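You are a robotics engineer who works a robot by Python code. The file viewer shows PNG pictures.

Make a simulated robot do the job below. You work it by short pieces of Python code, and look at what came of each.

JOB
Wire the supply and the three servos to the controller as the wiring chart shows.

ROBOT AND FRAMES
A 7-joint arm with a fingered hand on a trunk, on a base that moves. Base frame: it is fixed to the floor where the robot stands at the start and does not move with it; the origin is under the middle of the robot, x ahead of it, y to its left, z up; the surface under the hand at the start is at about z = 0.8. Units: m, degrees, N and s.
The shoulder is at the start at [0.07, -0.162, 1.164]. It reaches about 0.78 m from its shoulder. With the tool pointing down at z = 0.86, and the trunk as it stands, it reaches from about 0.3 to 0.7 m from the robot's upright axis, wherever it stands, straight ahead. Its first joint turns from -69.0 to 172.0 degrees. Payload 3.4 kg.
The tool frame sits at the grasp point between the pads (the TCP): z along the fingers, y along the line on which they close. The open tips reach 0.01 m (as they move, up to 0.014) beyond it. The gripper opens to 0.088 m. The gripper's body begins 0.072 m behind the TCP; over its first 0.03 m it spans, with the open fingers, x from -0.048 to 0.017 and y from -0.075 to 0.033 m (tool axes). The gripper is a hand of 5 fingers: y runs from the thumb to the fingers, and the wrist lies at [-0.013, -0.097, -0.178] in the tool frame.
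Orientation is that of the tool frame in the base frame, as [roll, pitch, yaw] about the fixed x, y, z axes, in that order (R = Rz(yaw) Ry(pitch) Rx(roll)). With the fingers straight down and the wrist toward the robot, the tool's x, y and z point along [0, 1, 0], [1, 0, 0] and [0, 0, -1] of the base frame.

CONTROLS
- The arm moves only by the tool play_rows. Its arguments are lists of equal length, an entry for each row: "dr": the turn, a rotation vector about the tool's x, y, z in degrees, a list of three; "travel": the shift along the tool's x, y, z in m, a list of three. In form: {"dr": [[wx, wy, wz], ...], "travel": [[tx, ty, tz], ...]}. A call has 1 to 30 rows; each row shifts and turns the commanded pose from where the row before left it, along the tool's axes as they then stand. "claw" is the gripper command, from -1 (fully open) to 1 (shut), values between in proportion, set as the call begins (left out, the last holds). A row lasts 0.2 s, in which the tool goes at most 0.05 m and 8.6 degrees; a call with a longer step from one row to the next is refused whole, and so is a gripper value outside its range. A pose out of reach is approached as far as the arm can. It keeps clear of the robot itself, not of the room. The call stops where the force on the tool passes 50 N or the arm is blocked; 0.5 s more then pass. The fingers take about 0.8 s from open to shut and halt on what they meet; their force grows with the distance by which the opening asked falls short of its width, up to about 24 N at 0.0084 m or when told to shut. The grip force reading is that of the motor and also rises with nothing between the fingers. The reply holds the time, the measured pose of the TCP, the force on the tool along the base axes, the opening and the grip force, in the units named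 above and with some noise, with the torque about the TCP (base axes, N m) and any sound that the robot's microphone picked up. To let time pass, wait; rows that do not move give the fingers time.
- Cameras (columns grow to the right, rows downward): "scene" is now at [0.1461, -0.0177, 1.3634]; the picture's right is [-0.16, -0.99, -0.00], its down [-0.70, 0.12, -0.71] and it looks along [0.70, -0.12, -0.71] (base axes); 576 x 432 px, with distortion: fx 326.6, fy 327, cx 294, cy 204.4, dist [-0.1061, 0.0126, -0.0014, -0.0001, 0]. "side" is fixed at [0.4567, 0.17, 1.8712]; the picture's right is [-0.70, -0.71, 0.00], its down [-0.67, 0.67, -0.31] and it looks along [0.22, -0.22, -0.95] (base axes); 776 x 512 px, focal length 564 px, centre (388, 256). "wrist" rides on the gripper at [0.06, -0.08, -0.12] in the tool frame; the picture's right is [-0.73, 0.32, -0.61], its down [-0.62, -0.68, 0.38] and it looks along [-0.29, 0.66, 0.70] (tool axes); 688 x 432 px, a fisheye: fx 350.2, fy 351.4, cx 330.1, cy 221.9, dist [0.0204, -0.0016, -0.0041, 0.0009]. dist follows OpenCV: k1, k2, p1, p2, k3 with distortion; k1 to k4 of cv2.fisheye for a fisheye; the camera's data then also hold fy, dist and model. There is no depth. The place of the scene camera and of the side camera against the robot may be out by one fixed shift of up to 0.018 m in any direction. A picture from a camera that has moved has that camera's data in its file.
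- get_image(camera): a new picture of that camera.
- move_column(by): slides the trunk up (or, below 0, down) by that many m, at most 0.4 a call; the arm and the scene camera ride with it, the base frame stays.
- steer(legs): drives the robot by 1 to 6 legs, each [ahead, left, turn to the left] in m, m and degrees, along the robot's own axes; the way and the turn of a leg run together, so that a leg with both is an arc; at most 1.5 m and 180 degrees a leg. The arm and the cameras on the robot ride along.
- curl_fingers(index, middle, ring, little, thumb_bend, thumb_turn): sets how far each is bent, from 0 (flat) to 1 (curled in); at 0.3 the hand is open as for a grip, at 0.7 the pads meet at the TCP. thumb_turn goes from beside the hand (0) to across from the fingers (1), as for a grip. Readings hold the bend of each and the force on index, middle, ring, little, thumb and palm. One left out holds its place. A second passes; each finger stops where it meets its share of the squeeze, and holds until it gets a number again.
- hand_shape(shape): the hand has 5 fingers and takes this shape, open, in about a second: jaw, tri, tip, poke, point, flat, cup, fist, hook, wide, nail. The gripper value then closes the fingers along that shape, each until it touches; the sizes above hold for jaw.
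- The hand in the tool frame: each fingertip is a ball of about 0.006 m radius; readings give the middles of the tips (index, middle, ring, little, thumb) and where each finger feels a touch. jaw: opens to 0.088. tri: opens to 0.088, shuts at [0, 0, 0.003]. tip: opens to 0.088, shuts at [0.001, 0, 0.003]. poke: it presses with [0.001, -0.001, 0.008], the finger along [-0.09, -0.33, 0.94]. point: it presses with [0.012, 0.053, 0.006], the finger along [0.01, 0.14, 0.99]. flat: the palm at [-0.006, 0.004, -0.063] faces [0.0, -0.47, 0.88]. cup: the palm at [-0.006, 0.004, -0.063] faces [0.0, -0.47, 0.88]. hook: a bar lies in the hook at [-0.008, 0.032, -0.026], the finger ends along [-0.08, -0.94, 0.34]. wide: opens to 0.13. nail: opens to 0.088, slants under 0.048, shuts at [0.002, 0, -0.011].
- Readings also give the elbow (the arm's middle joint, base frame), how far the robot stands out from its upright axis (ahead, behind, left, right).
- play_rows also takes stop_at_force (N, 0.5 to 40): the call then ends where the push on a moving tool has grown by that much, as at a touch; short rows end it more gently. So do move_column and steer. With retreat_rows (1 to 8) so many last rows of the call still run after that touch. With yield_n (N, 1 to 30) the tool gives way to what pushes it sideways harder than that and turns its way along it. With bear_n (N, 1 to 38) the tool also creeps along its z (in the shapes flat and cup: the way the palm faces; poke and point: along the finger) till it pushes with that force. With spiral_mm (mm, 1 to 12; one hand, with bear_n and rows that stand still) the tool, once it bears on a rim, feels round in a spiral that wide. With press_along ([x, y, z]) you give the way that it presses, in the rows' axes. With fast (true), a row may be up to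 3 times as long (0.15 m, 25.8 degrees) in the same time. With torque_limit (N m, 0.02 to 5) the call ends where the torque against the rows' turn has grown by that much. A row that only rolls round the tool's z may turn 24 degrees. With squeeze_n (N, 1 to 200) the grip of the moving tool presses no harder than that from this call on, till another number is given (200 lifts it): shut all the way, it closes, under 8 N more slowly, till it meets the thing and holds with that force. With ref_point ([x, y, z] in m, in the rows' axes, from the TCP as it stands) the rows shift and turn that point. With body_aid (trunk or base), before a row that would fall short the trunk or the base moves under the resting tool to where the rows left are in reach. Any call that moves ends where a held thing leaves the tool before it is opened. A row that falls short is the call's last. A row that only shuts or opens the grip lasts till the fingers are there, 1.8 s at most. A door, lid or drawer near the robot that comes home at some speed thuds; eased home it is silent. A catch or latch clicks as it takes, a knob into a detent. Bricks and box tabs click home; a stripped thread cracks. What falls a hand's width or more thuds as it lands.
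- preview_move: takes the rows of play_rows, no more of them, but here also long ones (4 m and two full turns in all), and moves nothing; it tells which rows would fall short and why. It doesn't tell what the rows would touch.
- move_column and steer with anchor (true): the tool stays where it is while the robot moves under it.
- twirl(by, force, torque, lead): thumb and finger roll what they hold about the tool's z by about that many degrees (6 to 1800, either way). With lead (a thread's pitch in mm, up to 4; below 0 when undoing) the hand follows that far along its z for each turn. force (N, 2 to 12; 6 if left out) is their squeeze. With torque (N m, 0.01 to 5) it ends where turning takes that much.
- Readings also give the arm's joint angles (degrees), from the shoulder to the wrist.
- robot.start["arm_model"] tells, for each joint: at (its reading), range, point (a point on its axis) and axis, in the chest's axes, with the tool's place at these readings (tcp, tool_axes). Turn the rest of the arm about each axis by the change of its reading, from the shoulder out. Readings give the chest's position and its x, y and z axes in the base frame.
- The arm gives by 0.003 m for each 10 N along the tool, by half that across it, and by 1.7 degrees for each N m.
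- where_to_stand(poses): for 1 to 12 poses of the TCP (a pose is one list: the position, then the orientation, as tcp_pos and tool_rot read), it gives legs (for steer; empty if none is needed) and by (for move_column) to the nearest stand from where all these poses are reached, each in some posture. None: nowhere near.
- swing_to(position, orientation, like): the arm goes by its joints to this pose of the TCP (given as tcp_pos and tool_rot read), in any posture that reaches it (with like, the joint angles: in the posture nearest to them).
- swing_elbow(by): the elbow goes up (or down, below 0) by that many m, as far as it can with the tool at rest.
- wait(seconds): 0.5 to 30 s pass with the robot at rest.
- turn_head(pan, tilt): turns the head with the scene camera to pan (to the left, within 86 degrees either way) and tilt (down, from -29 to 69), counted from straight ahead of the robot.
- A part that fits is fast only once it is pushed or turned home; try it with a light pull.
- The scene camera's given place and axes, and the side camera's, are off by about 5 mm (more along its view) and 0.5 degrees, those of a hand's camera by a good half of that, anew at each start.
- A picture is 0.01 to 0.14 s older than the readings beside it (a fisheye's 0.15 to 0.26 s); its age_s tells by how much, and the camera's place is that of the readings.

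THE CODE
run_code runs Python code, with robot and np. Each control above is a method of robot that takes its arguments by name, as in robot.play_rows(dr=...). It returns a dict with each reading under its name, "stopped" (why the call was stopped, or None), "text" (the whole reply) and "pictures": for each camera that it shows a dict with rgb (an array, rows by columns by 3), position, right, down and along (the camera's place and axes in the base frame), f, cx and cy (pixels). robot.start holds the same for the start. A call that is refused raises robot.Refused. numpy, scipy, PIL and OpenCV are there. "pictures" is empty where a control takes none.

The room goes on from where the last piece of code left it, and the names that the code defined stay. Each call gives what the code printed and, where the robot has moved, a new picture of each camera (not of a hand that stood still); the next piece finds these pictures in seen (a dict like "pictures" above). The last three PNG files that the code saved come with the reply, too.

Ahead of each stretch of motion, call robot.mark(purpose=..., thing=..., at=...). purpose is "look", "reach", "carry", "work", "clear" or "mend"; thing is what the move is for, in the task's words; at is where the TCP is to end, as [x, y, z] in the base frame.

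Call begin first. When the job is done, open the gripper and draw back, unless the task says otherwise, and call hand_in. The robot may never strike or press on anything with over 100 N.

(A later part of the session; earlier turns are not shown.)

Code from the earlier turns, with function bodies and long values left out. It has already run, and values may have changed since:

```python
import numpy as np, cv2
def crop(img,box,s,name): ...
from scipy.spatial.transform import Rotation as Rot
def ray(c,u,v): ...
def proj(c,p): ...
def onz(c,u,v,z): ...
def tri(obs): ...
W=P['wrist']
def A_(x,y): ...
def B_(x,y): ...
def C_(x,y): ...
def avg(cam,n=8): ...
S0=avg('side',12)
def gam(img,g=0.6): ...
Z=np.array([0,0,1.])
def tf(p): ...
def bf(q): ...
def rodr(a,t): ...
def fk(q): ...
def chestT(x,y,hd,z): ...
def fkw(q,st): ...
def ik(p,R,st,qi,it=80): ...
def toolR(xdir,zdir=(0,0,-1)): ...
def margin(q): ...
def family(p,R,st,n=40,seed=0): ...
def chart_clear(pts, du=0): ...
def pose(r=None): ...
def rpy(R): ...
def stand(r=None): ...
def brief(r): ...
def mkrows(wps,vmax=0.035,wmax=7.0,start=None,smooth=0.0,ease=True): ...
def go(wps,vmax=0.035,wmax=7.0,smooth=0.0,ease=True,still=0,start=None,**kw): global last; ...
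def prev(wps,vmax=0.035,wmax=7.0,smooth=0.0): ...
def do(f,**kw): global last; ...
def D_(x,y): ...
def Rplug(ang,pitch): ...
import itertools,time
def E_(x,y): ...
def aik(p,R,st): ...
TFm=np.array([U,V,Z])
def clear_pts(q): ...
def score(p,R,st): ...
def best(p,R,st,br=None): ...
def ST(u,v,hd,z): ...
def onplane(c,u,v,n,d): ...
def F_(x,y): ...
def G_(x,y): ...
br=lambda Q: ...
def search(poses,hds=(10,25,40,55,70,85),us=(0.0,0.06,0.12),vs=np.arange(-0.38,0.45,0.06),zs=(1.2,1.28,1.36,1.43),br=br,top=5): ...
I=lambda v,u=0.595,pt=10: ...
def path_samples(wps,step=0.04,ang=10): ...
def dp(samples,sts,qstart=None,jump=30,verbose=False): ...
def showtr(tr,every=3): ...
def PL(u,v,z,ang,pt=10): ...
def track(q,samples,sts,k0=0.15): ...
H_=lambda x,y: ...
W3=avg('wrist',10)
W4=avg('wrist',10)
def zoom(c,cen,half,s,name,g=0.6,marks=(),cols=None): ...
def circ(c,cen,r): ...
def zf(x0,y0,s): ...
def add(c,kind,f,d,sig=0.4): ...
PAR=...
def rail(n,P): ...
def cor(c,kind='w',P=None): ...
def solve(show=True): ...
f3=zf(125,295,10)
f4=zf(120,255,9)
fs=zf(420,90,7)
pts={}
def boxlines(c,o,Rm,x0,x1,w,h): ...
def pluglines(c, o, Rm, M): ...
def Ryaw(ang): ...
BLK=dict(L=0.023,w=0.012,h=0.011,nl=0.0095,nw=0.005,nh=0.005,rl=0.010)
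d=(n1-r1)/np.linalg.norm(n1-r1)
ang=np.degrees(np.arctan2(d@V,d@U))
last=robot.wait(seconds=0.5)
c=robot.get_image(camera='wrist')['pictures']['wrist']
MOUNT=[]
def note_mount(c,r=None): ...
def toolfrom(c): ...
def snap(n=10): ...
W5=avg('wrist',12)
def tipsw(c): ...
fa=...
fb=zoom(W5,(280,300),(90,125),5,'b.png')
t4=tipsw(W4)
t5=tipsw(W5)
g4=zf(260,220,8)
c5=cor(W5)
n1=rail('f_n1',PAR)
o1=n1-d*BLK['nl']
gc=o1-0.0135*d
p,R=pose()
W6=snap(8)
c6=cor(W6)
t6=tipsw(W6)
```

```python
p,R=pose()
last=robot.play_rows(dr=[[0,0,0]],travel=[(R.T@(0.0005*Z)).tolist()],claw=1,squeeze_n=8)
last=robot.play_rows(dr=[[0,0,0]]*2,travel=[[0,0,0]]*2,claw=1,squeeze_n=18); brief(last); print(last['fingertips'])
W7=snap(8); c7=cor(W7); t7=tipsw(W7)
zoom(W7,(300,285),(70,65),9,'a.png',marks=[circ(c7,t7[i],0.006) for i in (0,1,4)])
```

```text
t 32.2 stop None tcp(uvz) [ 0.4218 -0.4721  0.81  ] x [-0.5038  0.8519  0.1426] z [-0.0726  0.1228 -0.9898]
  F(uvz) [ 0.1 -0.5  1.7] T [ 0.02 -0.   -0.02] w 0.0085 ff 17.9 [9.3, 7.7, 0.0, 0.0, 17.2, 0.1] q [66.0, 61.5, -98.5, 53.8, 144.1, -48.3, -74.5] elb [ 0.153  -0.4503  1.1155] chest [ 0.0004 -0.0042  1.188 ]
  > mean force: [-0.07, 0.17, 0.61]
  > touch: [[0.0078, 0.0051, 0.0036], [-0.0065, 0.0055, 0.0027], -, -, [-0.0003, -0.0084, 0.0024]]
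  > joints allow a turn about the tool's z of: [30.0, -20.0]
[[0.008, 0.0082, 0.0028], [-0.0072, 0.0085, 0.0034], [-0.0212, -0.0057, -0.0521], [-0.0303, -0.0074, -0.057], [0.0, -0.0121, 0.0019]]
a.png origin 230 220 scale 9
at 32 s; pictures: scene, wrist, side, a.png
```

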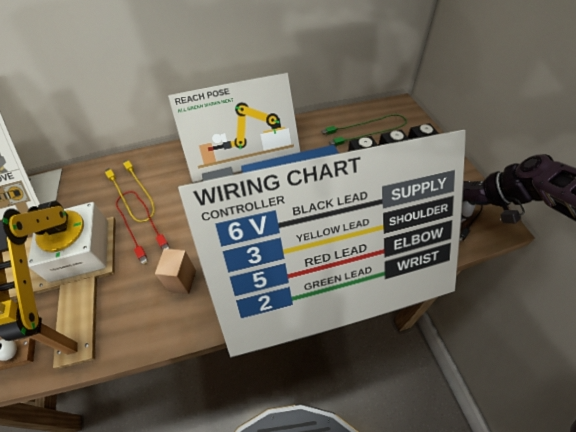

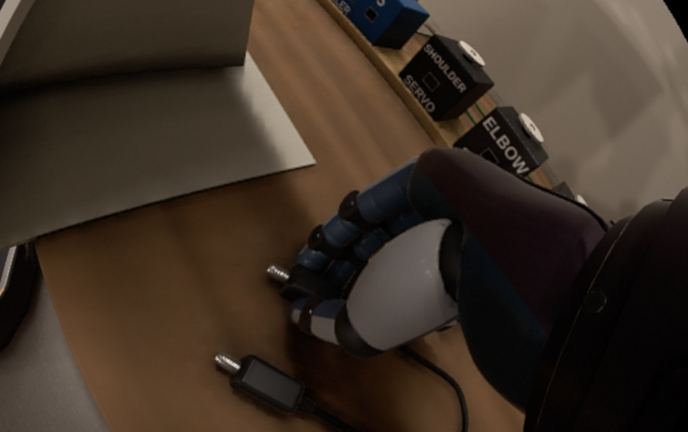

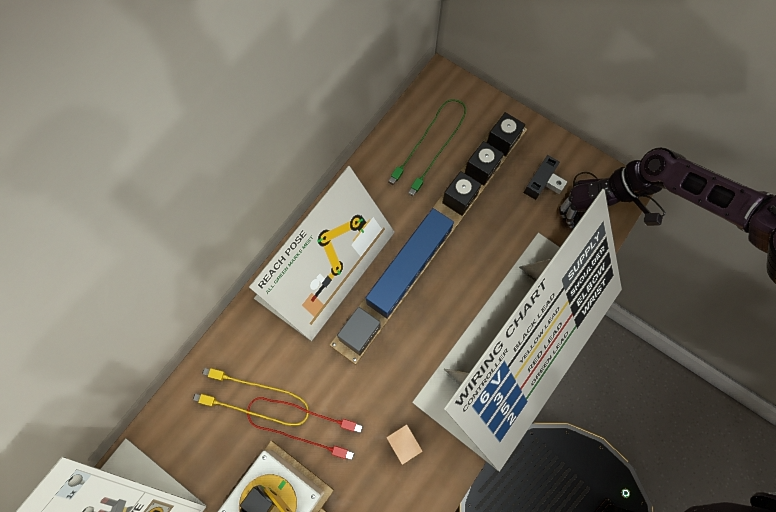

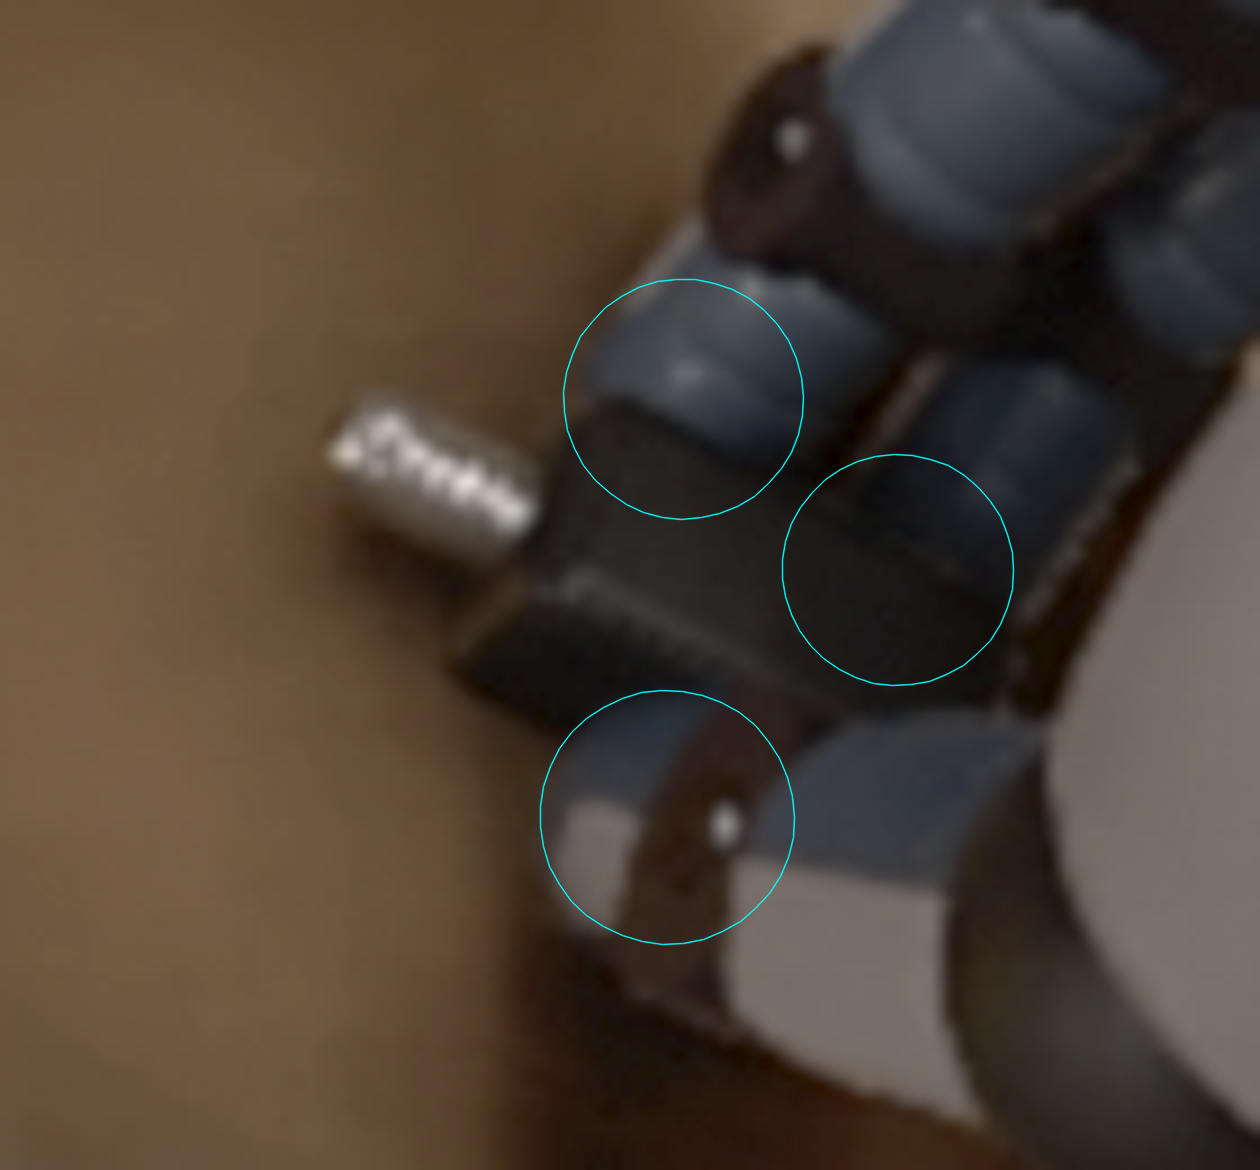

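```python
def lerp_st(a,b,n):
    # a steer leg is an arc
    a=np.array(a); b=np.array(b); dth=np.radians(b[2]-a[2]); dd=rodr(Z,-np.radians(a[2]))[:2,:2]@(b[:2]-a[:2])
    def Vm(t): return np.eye(2) if abs(t)<1e-6 else np.array([[np.sin(t),-(1-np.cos(t))],[1-np.cos(t),np.sin(t)]])/t
    leg=np.linalg.solve(Vm(dth),dd); out=[]
    for f in np.linspace(0,1,n):
        xy=a[:2]+rodr(Z,np.radians(a[2]))[:2,:2]@(Vm(dth*f)@leg*f); out.append((xy[0],xy[1],a[2]+(b[2]-a[2])*f,a[3]+(b[3]-a[3])*f))
    return out,[float(leg[0]),float(leg[1]),float(b[2]-a[2])]
def jpath(qa,qb,st,n=9):
    for f in np.linspace(0,1,n):
        q=qa+(qb-qa)*f; p,R,pts,_=fkw(q,st); seg=np.vstack([np.linspace(pts[1],pts[3],9),np.linspace(pts[3],pts[5],9)])@TFm.T
        print('     ',tf(p).round(3),'x',tf(R[:,0]).round(2),'z',tf(R[:,2]).round(2),'cl',clear_pts(seg).min().round(3),'elb',tf(pts[3]).round(2))
SL=ST(0.12,0.10,70,1.36)
for v in (-0.036,-0.112,-0.22,-0.286): print(v,best(*I(v),SL,lambda Q:(Q[:,2]<0)&(Q[:,5]>0)&(Q[:,1]<78)))
s0=ST(0,0,0,1.36)
qs=track(last['joint angles'],path_samples([pose(),PL(0.43,-0.50,0.99,121,8)],0.03,7),stand())[-1][0]; print(qs.round(0))
for a_,hp in ((125,(0.56,-0.15)),(160,(0.56,-0.15)),(200,(0.56,-0.12))):
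    tr=track(qs,path_samples([PL(0.43,-0.50,1.16,121,8),PL(0.53,-0.42,1.16,121,8),PL(hp[0],hp[1],1.16,a_,8)],0.03,7),s0); print(a_); showtr(tr,6)
    sts,leg=lerp_st(s0,SL,20)
    tr2=track(tr[-1][0],[PL(hp[0],hp[1],1.16,a_,8)]*20,sts); showtr(tr2,5)
print(leg,[tf([s[0],s[1],0]).round(2) for s in sts[::4]])
```

```text
-0.036 (np.float64(1.2468627793462645), (array([  40.,   71., -120.,   91., -128.,   56.,   25.]), np.float64(0.13), 25, array([ 0.57, -0.  ,  1.26])))
-0.112 (np.float64(1.4977991278741636), (array([  25.,   76., -113.,   88., -134.,   47.,   25.]), np.float64(0.125), 30, array([ 0.56, -0.04,  1.26])))
-0.22 (np.float64(1.202271040869124), (array([ -15.,   76.,  -81.,   76., -140.,   33.,   23.]), np.float64(0.118), 24, array([ 0.54, -0.08,  1.26])))
-0.286 (np.float64(1.2140710604933214), (array([ -31.,   72.,  -69.,   63., -139.,   23.,   17.]), np.float64(0.111), 25, array([ 0.51, -0.11,  1.25])))
[ 89.  69. -95.  60. 127. -68. -55.]
125
    0 [ 89.  69. -95.  59. 128. -69. -57.] 0.098 12 [ 0.13 -0.47  1.36]
    6 [ 90.  52. -96.  58. 124. -60. -42.] 0.205 21 [ 0.21 -0.43  1.36]
    12 [  94.   44. -102.   80.  110.  -46.  -13.] 0.271 35 [ 0.25 -0.4   1.37]
    15 [  96.   35. -104.   83.  104.  -42.    1.] 0.274 39 [ 0.28 -0.37  1.38]
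    0 [  95.   35. -104.   83.  104.  -42.    1.] 0.274 39 [ 0.28 -0.37  1.38]
    5 [ 102.   71. -110.  109.   91.  -43.   13.] 0.274 35 [ 0.3  -0.4   1.38]
    10 [ 105.  111. -106.  122.   90.  -54.    5.] 0.264 22 [ 0.28 -0.38  1.33]
    15 [102. 146. -95. 120. 100. -62. -15.] 0.256 1 [ 0.25 -0.3   1.31]
    19 [  58.  147. -114.  110.  164.  -35.  -77.] 0.255 -99 [ 0.35 -0.2   1.48]
160
    0 [ 89.  69. -95.  59. 128. -69. -57.] 0.098 12 [ 0.13 -0.47  1.36]
    6 [ 89.  51. -95.  55. 125. -63. -47.] 0.201 18 [ 0.22 -0.42  1.35]
    12 [ 89.  37. -94.  63. 124. -65. -49.] 0.272 16 [ 0.27 -0.38  1.35]
    15 [ 88.  26. -93.  58. 125. -68. -53.] 0.273 13 [ 0.31 -0.33  1.35]
    0 [ 88.  26. -93.  58. 125. -68. -53.] 0.273 13 [ 0.31 -0.33  1.35]
    5 [ 90.  65. -95.  91. 121. -60. -42.] 0.277 21 [ 0.33 -0.38  1.36]
    10 [ 91. 101. -96. 106. 120. -62. -45.] 0.276 19 [ 0.33 -0.37  1.36]
    15 [ 90. 134. -95. 106. 124. -70. -58.] 0.275 11 [ 0.3  -0.3   1.36]
    19 [  74.  147. -103.   95.  144.  -68.  -84.] 0.295 -99 [ 0.34 -0.22  1.42]
200
    0 [ 89.  69. -95.  59. 128. -69. -57.] 0.098 12 [ 0.13 -0.47  1.36]
    6 [ 89.  50. -94.  51. 126. -66. -51.] 0.196 15 [ 0.22 -0.42  1.35]
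    12 [ 90.  29. -98.  44. 133. -81. -75.] 0.275 -99 [ 0.3  -0.34  1.36]
    17 [  92.   -3. -131.   11.  164.  -81. -104.] 0.277 -99 [ 0.35 -0.19  1.35]
    0 [  91.   -3. -131.    8.  164.  -81. -105.] 0.276 -99 [ 0.35 -0.18  1.35]
    5 [ 109.   42. -132.   71.  153.  -75.  -92.] 0.262 6 [ 0.4  -0.29  1.42]
    10 [ 124.   84. -132.   94.  131.  -80.  -79.] 0.262 1 [ 0.4  -0.32  1.37]
    15 [ 72. 120. -88. 100. 135. -81. -91.] 0.262 0 [ 0.39 -0.28  1.4 ]
    19 [  64.  139. -101.   92.  145.  -81. -112.] 0.262 -99 [ 0.39 -0.2   1.45]
[0.1611295127349528, 0.041387727751241166, 70.0] [array([0., 0., 0.]), array([0.03, 0.01, 0.  ]), array([0.07, 0.02, 0.  ]), array([0.09, 0.05, 0.  ]), array([0.11, 0.08, 0.  ])]
at 32 s; pictures: none, as the robot has not moved
```

```python
def sc(tr): return min(min((t[1]-0.05)/0.05,t[2]/20) for t in tr)
def turnpath(p0,a0,p1,a1,pt=8):
    n=int(max(2,np.ceil(abs(a1-a0)/40)+1)); return [(p0+(p1-p0)*f,Rplug(a0+(a1-a0)*f,pt)) for f in np.linspace(0,1,n)]
t0=time.time(); out=[]
for zc in (1.36,1.44):
  s0=ST(0,0,0,zc); zl=0.99+zc-1.188
  for hz in (1.0,1.08):
    for hv in (-0.15,-0.02):
      for a_ in (100,130,160):
        hp=bf([0.55,hv,hz])
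        trA=track(qs,path_samples([PL(0.43,-0.50,zl,121,8),PL(0.53,-0.42,1.14,121,8),(hp,Rplug(a_,8))],0.05,10),s0)[2:]
        if sc(trA)<0: continue
        SLx=ST(0.12,-0.04,88,zc); sts,leg=lerp_st(s0,SLx,12)
        trB=track(trA[-1][0],[(hp,Rplug(a_,8))]*12,sts)
        if sc(trB)<0: continue
        for ae in (360,0):
            trC=track(trB[-1][0],path_samples(turnpath(hp,a_,bf([0.56,-0.04,0.95]),ae)+[I(-0.036,0.58,8)],0.05,10),SLx)
            out.append((min(sc(trA),sc(trB),sc(trC)),zc,hz,hv,a_,ae,round(sc(trA),2),round(sc(trB),2),round(sc(trC),2),trA,trB,trC))
out.sort(key=lambda x:-x[0])
for o in out[:8]: print(o[:9])
for k in (9,10,11): showtr(out[0][k],3); print()
print(time.time()-t0)
```

```text
(np.float64(0.5703051206656383), 1.36, 1.0, -0.02, 160, 360, np.float64(0.88), np.float64(0.71), np.float64(0.57))
(np.float64(0.23068080102201094), 1.36, 1.0, -0.02, 130, 360, np.float64(0.88), np.float64(0.25), np.float64(0.23))
(-4.95, 1.36, 1.0, -0.02, 100, 360, np.float64(0.88), np.float64(0.3), -4.95)
(-4.95, 1.36, 1.0, -0.02, 100, 0, np.float64(0.88), np.float64(0.3), -4.95)
(-4.95, 1.36, 1.0, -0.02, 130, 0, np.float64(0.88), np.float64(0.25), -4.95)
(-4.95, 1.36, 1.0, -0.02, 160, 0, np.float64(0.88), np.float64(0.71), -4.95)
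(-4.95, 1.44, 1.08, -0.02, 100, 360, np.float64(1.01), np.float64(0.3), -4.95)
(-4.95, 1.44, 1.08, -0.02, 100, 0, np.float64(1.01), np.float64(0.3), -4.95)
    0 [ 88.  58. -95.  55. 127. -63. -51.] 0.152 18 [ 0.19 -0.44  1.35]
    3 [ 84.  49. -97.  64. 123. -54. -45.] 0.22 27 [ 0.23 -0.42  1.33]
    6 [ 80.  37. -98.  69. 119. -48. -42.] 0.183 33 [ 0.27 -0.37  1.31]
    9 [ 74.  17. -97.  57. 118. -48. -48.] 0.152 33 [ 0.32 -0.28  1.27]
    10 [ 72.   8. -96.  48. 118. -50. -53.] 0.142 31 [ 0.33 -0.23  1.26]

    0 [ 72.   8. -96.  48. 118. -50. -53.] 0.142 31 [ 0.33 -0.23  1.26]
    3 [  75.   45. -104.   84.  108.  -32.  -30.] 0.157 43 [ 0.4  -0.3   1.29]
    6 [  76.   79. -114.  107.   92.  -19.  -11.] 0.16 33 [ 0.46 -0.31  1.33]
    9 [  54.  109. -113.  118.   83.    3.   -2.] 0.16 26 [ 0.51 -0.26  1.4 ]
    11 [  50.  119. -133.  119.   80.   25.    1.] 0.16 14 [ 0.54 -0.17  1.43]

    0 [  49.  119. -133.  119.   80.   25.    0.] 0.16 14 [ 0.54 -0.17  1.43]
    3 [  33.  112. -121.  110.   51.   34.   15.] 0.192 26 [ 0.57 -0.13  1.43]
    6 [  20.  107. -107.  102.   25.   39.   23.] 0.223 40 [ 0.58 -0.1   1.42]
    9 [ 11. 104. -91.  97.  -4.  44.  28.] 0.222 37 [ 0.59 -0.07  1.41]
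    12 [  6. 102. -80.  97. -29.  48.  32.] 0.218 33 [ 0.59 -0.07  1.4 ]
    15 [  4.  99. -72. 100. -52.  53.  35.] 0.22 28 [ 0.6  -0.06  1.38]
    18 [  2.  97. -67. 106. -75.  59.  36.] 0.191 22 [ 0.6  -0.06  1.37]
    21 [  1.  95. -65. 113. -96.  64.  35.] 0.155 17 [ 0.6  -0.05  1.36]
    24 [  -1.   93.  -65.  120. -117.   70.   32.] 0.114 11 [ 0.6  -0.06  1.35]
    27 [  -1.   72.  -66.   91. -121.   67.   21.] 0.121 14 [ 0.57 -0.05  1.24]

10.861869096755981
at 32 s; pictures: none, as the robot has not moved
```

```python
robot.mark(purpose='carry',thing='black lead, first plug, to the supply',at=bf([0.59,-0.037,0.835]).tolist())
p,R=pose()
go([(p+0.03*Z,None),PL(0.43,-0.50,0.93,121,8),PL(0.445,-0.505,0.975,121,8)],vmax=0.03,smooth=0.7)
do('move_column',by=0.17)
W8=snap(6)
zoom(W8,(300,285),(70,65),9,'a.png')
```

```text
t 34.1 stop None tcp(uvz) [ 0.4453 -0.5047  0.9752] x [-0.5114  0.8477  0.1409] z [-0.0728  0.1206 -0.99  ]
  F(uvz) [ 0.4 -0.7 -0.3] T [0.   0.02 0.  ] w 0.0075 ff 18.1 [9.8, 7.9, 0.0, 0.1, 17.7, 0.0] q [90.6, 65.1, -100.2, 53.5, 132.2, -67.7, -59.7] elb [ 0.1522 -0.464   1.1812] chest [ 0.0002 -0.002   1.1862]
  > touch: [[0.0091, 0.0051, 0.0031], [-0.0069, 0.0056, 0.0033], -, -, [0.0007, -0.0085, 0.002]]
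  > joints allow a turn about the tool's z of: [140.0, -10.0]
t 38.2 stop None tcp(uvz) [ 0.4448 -0.5043  1.1454] x [-0.5114  0.8477  0.1409] z [-0.0728  0.1206 -0.99  ]
  F(uvz) [-0.5 -0.3 -1. ] T [-0.03  0.01  0.01] w 0.008 ff 18.1 [10.2, 5.8, 0.1, 0.1, 16.0, 0.1] q [91.7, 65.1, -102.0, 53.5, 133.1, -67.5, -59.9] elb [ 0.1507 -0.461   1.3521] chest [ 0.0007 -0.0029  1.3535]
  > touch: [[0.004, 0.0057, 0.0037], [-0.0073, 0.0027, 0.0019], -, -, [0.0011, -0.0093, 0.0022]]
a.png origin 230 220 scale 9
at 39 s; pictures: scene, wrist, side, a.png
```

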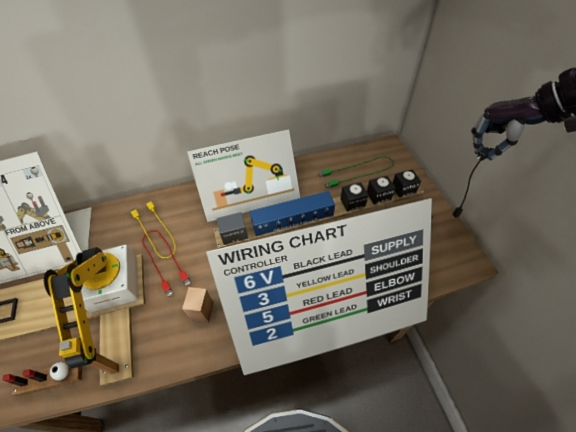

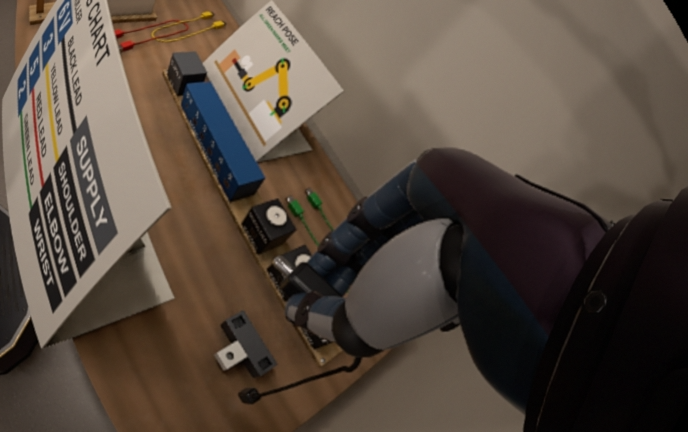

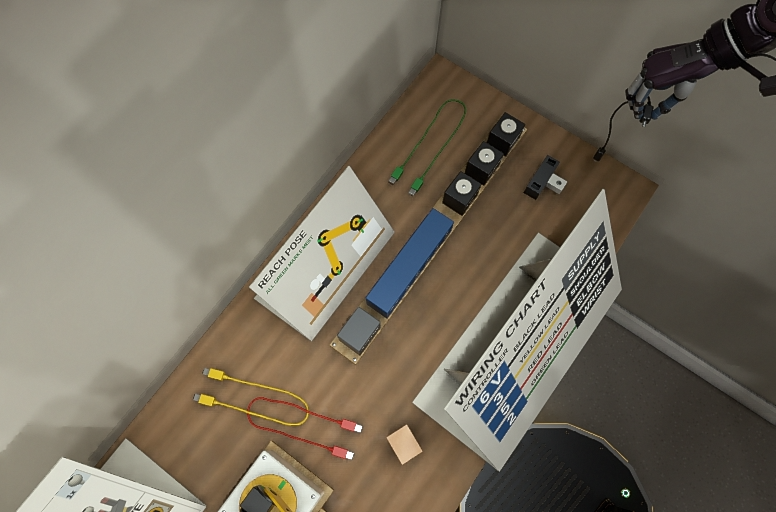

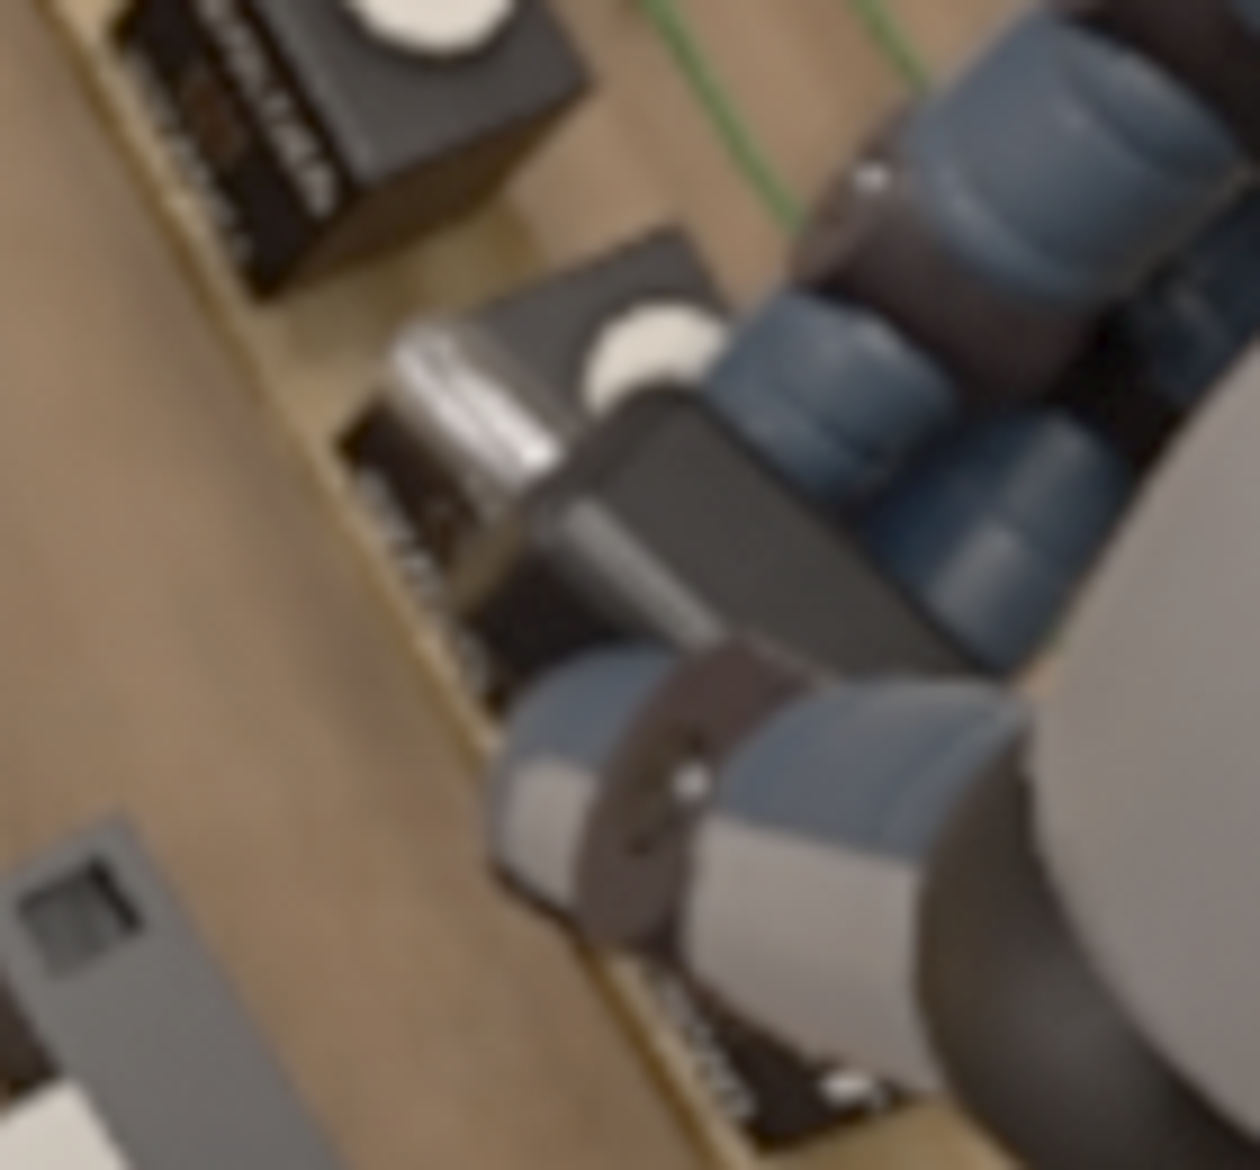

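```python
print(last['text'])
last=robot.wait(seconds=1.5); print(last['text'])
W9=snap(6)
zoom(W9,(300,285),(70,65),9,'a.png')
print(W7['rd']['bend'])
```

```text
clock: 38.2
tcp_pos: [0.5227, -0.4231, 1.1454]
tool_rot: [180.0, -8.1, 130.7]
wrist_force: [-0.4, -0.4, -1.0]
wrist_torque: [-0.03, 0.01, 0.01]
width: 0.008
finger_force: 18.1
shape: tri
bend: [0.66, 0.7, 1.0, 1.0, 0.63, 1.0]
finger forces: [10.2, 5.8, 0.1, 0.1, 16.0, 0.1]
fingertips: [[0.0033, 0.0092, 0.0039], [-0.0076, 0.006, 0.0021], [-0.0209, -0.0045, -0.0552], [-0.0309, -0.0054, -0.0583], [0.0032, -0.013, 0.0019]]
touch: [[0.004, 0.0057, 0.0037], [-0.0073, 0.0027, 0.0019], -, -, [0.0011, -0.0093, 0.0022]]
joint angles: [91.7, 65.1, -102.0, 53.5, 133.1, -67.5, -59.9]
elbow: [0.2255, -0.4294, 1.3521]
trunk travel left (down, up): [-0.846, 0.094]
robot x, y, heading: [-0.0001, 0.0012, -0.0]
stands out: [0.578, 0.261, 0.261, 0.574]
chest position: [0.0012, -0.0027, 1.3535]
chest axes: [[1.0, 0.0, -0.0007], [0.0, 1.0, 0.0025], [0.0007, -0.0025, 1.0]]
head pan, tilt: [-8.0, 51.9]
clock: 41.0
tcp_pos: [0.5238, -0.4244, 1.1455]
tool_rot: [180.0, -8.1, 130.7]
wrist_force: [-0.8, 0.6, -0.9]
mean force: [0.07, 0.26, -0.05]
wrist_torque: [0.0, 0.01, -0.05]
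width: 0.0086
finger_force: 17.6
shape: tri
bend: [0.68, 0.68, 1.0, 1.0, 0.63, 1.0]
finger forces: [9.2, 7.8, 0.1, 0.1, 17.0, 0.0]
fingertips: [[0.0033, 0.0083, 0.0026], [-0.0091, 0.0083, 0.0027], [-0.0209, -0.0045, -0.0552], [-0.0309, -0.0054, -0.0583], [-0.0027, -0.0121, 0.0021]]
touch: [[0.0033, 0.0062, 0.0033], [-0.0095, 0.0058, 0.003], -, -, [-0.003, -0.0088, 0.0025]]
joint angles: [91.9, 65.1, -102.0, 53.5, 133.0, -67.6, -59.8]
elbow: [0.2255, -0.4294, 1.3521]
trunk travel left (down, up): [-0.84, 0.1]
robot x, y, heading: [-0.0001, 0.0012, -0.0]
stands out: [0.578, 0.261, 0.261, 0.574]
chest position: [0.0012, -0.0028, 1.3534]
chest axes: [[1.0, 0.0, -0.0007], [0.0, 1.0, 0.0026], [0.0007, -0.0026, 1.0]]
head pan, tilt: [-8.0, 51.9]
a.png origin 230 220 scale 9
[0.68, 0.67, 1.0, 1.0, 0.63, 1.0]
at 41 s; pictures: scene, wrist, side, a.png
```

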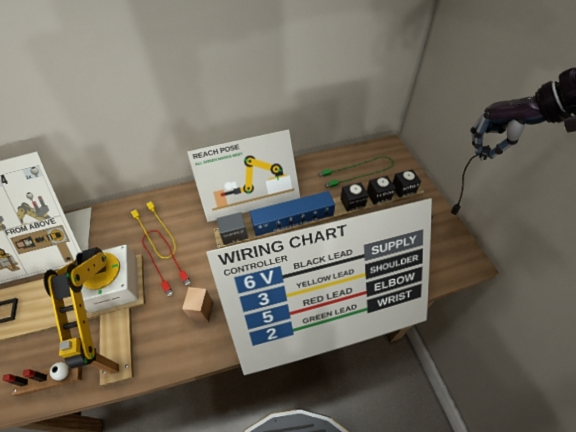

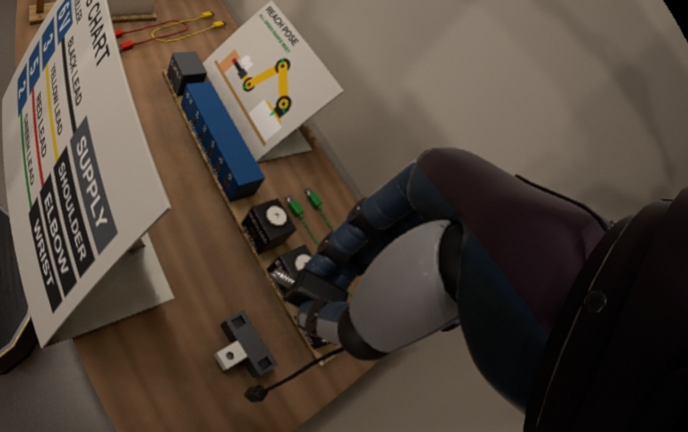

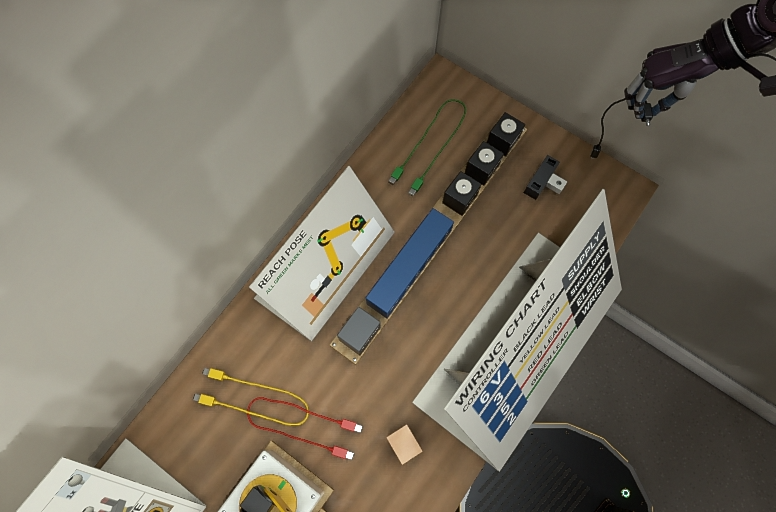

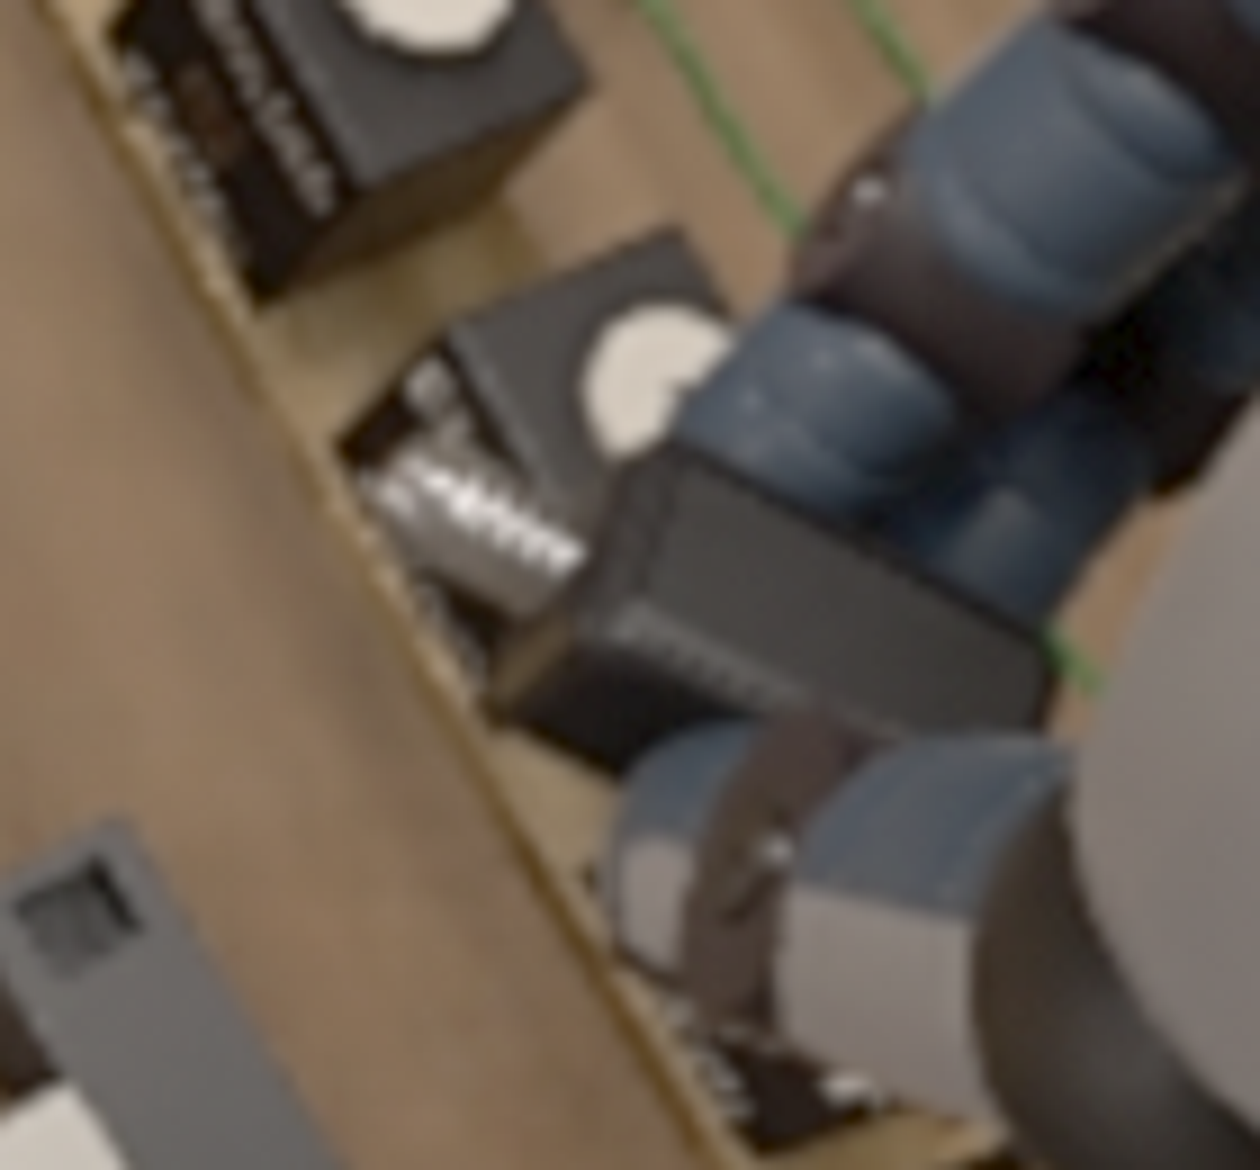

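```python
def gripinfo(r):
    t=np.array(r['fingertips'])*1000; yaw=np.degrees(np.arctan2(t[0,1]-t[1,1],t[0,0]-t[1,0]))
    print(r['clock'],'idx',t[0].round(1),'mid',t[1].round(1),'th',t[4].round(1),'yaw',round(yaw,1),r['finger forces'],r['bend'])
for i in range(6):
    last=robot.wait(seconds=0.5); gripinfo(last)
```

```text
41.6 idx [3.3 8.3 2.6] mid [-9.1  8.3  2.7] th [ -2.7 -12.1   2.1] yaw 0.0 [9.2, 7.9, 0.1, 0.0, 17.2, 0.0] [0.68, 0.68, 1.0, 1.0, 0.63, 1.0]
42.1 idx [5.4 7.  3.1] mid [-9.1  8.3  2.7] th [ -3.2 -12.5   2. ] yaw -5.1 [8.7, 9.0, 0.0, 0.1, 17.8, 0.1] [0.69, 0.67, 1.0, 1.0, 0.63, 1.0]
42.6 idx [7.7 4.6 3.3] mid [-9.1  8.3  2.7] th [ -3.1 -12.2   1.3] yaw -12.4 [6.7, 9.5, 0.0, 0.1, 15.9, 0.1] [0.7, 0.67, 1.0, 1.0, 0.63, 1.0]
43.2 idx [6.9 6.1 2.6] mid [-9.1  8.3  2.7] th [ -1.9 -11.4   2.7] yaw -7.8 [6.8, 8.6, 0.1, 0.0, 15.4, 0.0] [0.69, 0.67, 1.0, 1.0, 0.64, 1.0]
43.7 idx [7.7 6.2 3.9] mid [-8.2  8.4  3.3] th [ -0.8 -11.3   2. ] yaw -7.9 [7.0, 9.1, 0.1, 0.0, 16.0, 0.0] [0.69, 0.67, 1.0, 1.0, 0.64, 1.0]
44.2 idx [7.6 7.6 4.5] mid [-8.2  8.4  3.3] th [ -0.4 -11.9   1.3] yaw -2.9 [7.6, 7.8, 0.1, 0.1, 15.3, 0.0] [0.69, 0.68, 1.0, 1.0, 0.64, 1.0]
at 44 s; pictures: scene, wrist, side
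```

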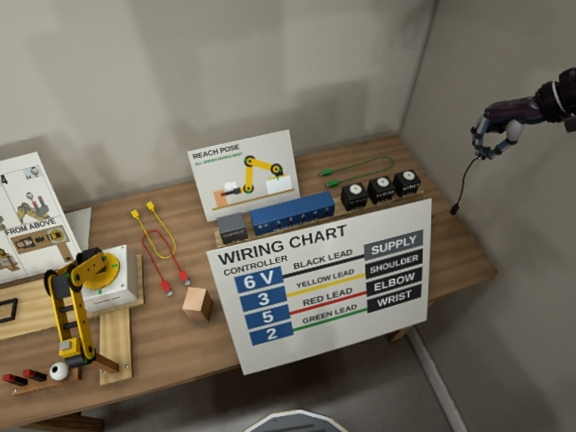

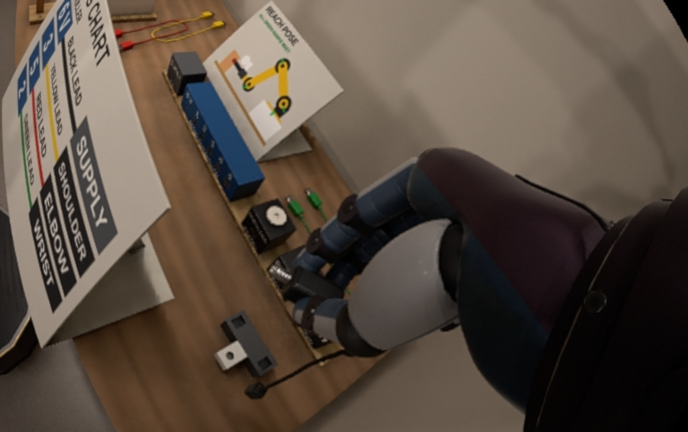

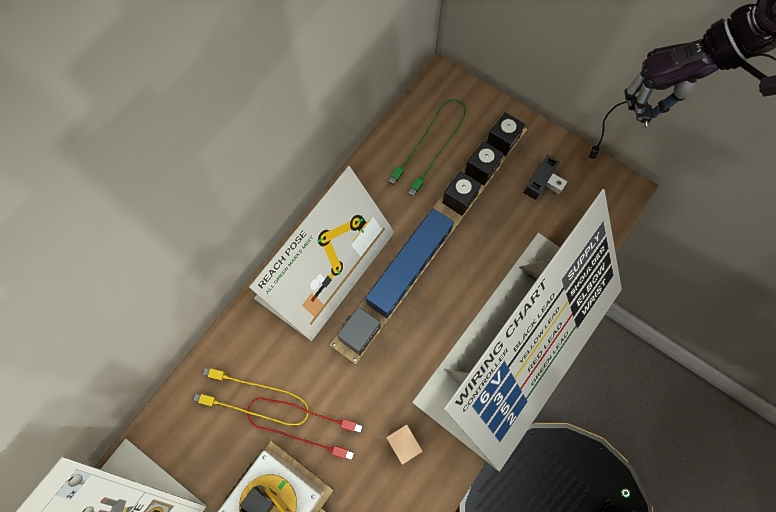

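```python
last=robot.play_rows(dr=[[0,0,0]]*3,travel=[[0,0,0]]*3,claw=1,squeeze_n=9); gripinfo(last)
for i in range(7):
    last=robot.wait(seconds=0.6); gripinfo(last)
W9=snap(6)
zoom(W9,(300,285),(70,65),9,'a.png')
```

```text
45.4 idx [7.3 7.2 2.7] mid [-7.2  8.6  3.2] th [ -0.1 -13.2   2. ] yaw -5.5 [4.1, 4.5, 0.0, 0.1, 8.8, 0.0] [0.69, 0.68, 1.0, 1.0, 0.64, 1.0]
46.0 idx [9.1 6.9 2.6] mid [-7.2  8.6  3.2] th [ -0.1 -13.2   2. ] yaw -6.0 [3.5, 4.5, 0.0, 0.0, 8.0, 0.1] [0.69, 0.68, 1.0, 1.0, 0.64, 1.0]
46.6 idx [9.1 6.9 2.6] mid [-7.2  8.6  3.2] th [ -0.1 -13.2   2. ] yaw -6.0 [3.5, 4.5, 0.0, 0.0, 8.0, 0.0] [0.69, 0.68, 1.0, 1.0, 0.64, 1.0]
47.2 idx [9.1 6.9 2.6] mid [-7.2  8.6  3.2] th [ -0.1 -13.2   2. ] yaw -6.0 [3.4, 4.4, 0.1, 0.0, 8.0, 0.0] [0.69, 0.68, 1.0, 1.0, 0.64, 1.0]
47.8 idx [9.1 6.9 2.6] mid [-7.2  8.6  3.2] th [ -0.1 -13.2   2. ] yaw -6.0 [3.5, 4.6, 0.0, 0.0, 8.0, 0.1] [0.69, 0.68, 1.0, 1.0, 0.64, 1.0]
48.4 idx [9.1 6.9 2.6] mid [-7.2  8.6  3.2] th [ -0.1 -13.2   2. ] yaw -6.0 [3.6, 4.5, 0.0, 0.0, 8.0, 0.0] [0.69, 0.68, 1.0, 1.0, 0.64, 1.0]
49.0 idx [9.1 6.9 2.6] mid [-7.2  8.6  3.2] th [ -0.1 -13.2   2. ] yaw -6.0 [3.5, 4.5, 0.1, 0.1, 8.0, 0.0] [0.69, 0.68, 1.0, 1.0, 0.64, 1.0]
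49.6 idx [9.1 6.9 2.6] mid [-7.2  8.6  3.2] th [ -0.1 -13.2   2. ] yaw -6.0 [3.5, 4.4, 0.0, 0.1, 8.0, 0.0] [0.69, 0.68, 1.0, 1.0, 0.64, 1.0]
a.png origin 230 220 scale 9
at 50 s; pictures: scene, wrist, side, a.png
```

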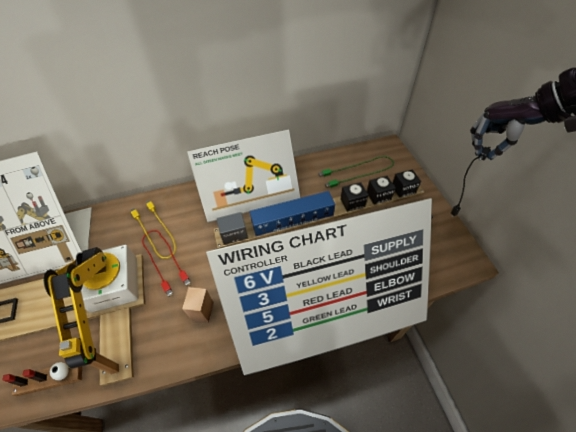

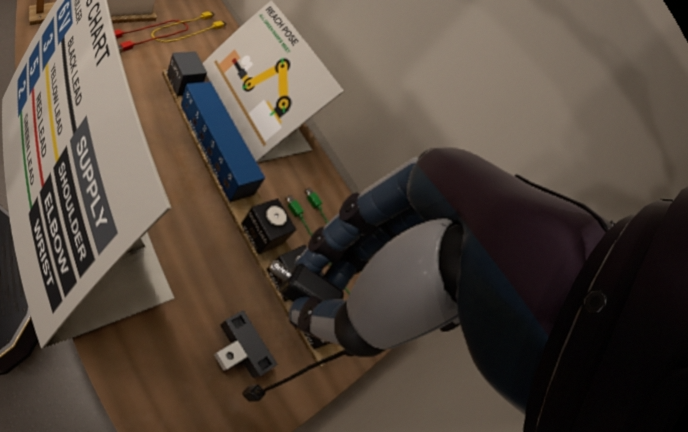

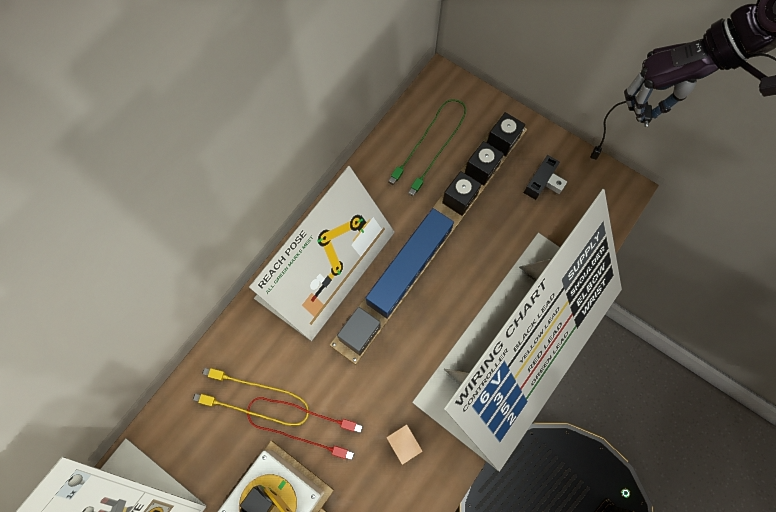

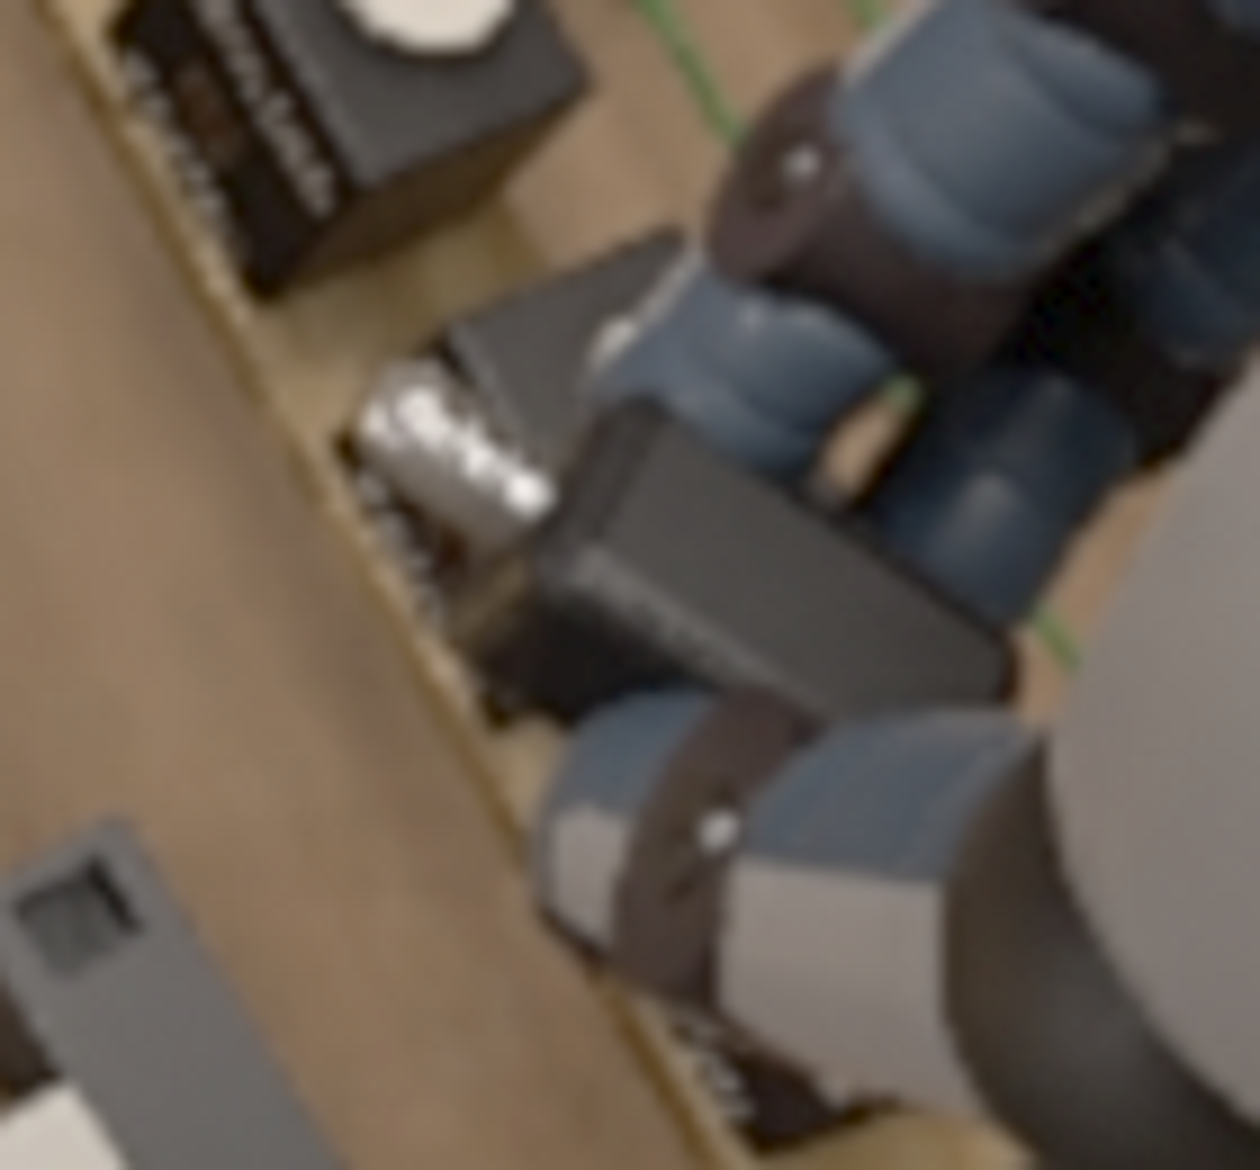

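```python
pp,e=tri([(seen['scene'],455,215),(cor(seen['side'],'s'),594,158),(cor(W9),249,396)]); print('hanging tip',tf(pp),e,'below tcp',pose()[0][2]-pp[2])
wpA=[PL(0.53,-0.43,1.14,125,8),PL(0.54,-0.19,1.07,145,8),PL(0.55,-0.02,0.99,160,8)]
showtr(track(last['joint angles'],path_samples([pose()]+wpA,0.04,7),stand()),3)
r=prev(wpA,vmax=0.028,smooth=1)
```

```text
hanging tip [ 0.4636 -0.5633  0.8976] [0.0032, 0.0013, 0.0039] below tcp 0.24791889977663517
    0 [  91.   64. -101.   52.  133.  -68.  -61.] 0.092 13 [ 0.15 -0.46  1.35]
    3 [  89.   48. -100.   43.  133.  -66.  -58.] 0.164 15 [ 0.23 -0.42  1.35]
    6 [  87.   48. -101.   63.  128.  -56.  -49.] 0.223 25 [ 0.23 -0.42  1.34]
    9 [  85.   40. -102.   70.  124.  -49.  -44.] 0.199 32 [ 0.26 -0.39  1.32]
    12 [  80.   26. -101.   66.  121.  -46.  -45.] 0.169 35 [ 0.3  -0.33  1.3 ]
    15 [ 72.   7. -99.  47. 121. -49. -54.] 0.134 30 [ 0.33 -0.23  1.26]
21 every row is in reach
fingertips at the last pose, as now bent (base frame): [[0.541, 0.081, 0.986], [0.555, 0.08, 0.984], [0.574, 0.064, 1.04], [0.584, 0.061, 1.042], [0.545, 0.06, 0.986]]
at 50 s; pictures: scene, wrist, side
```

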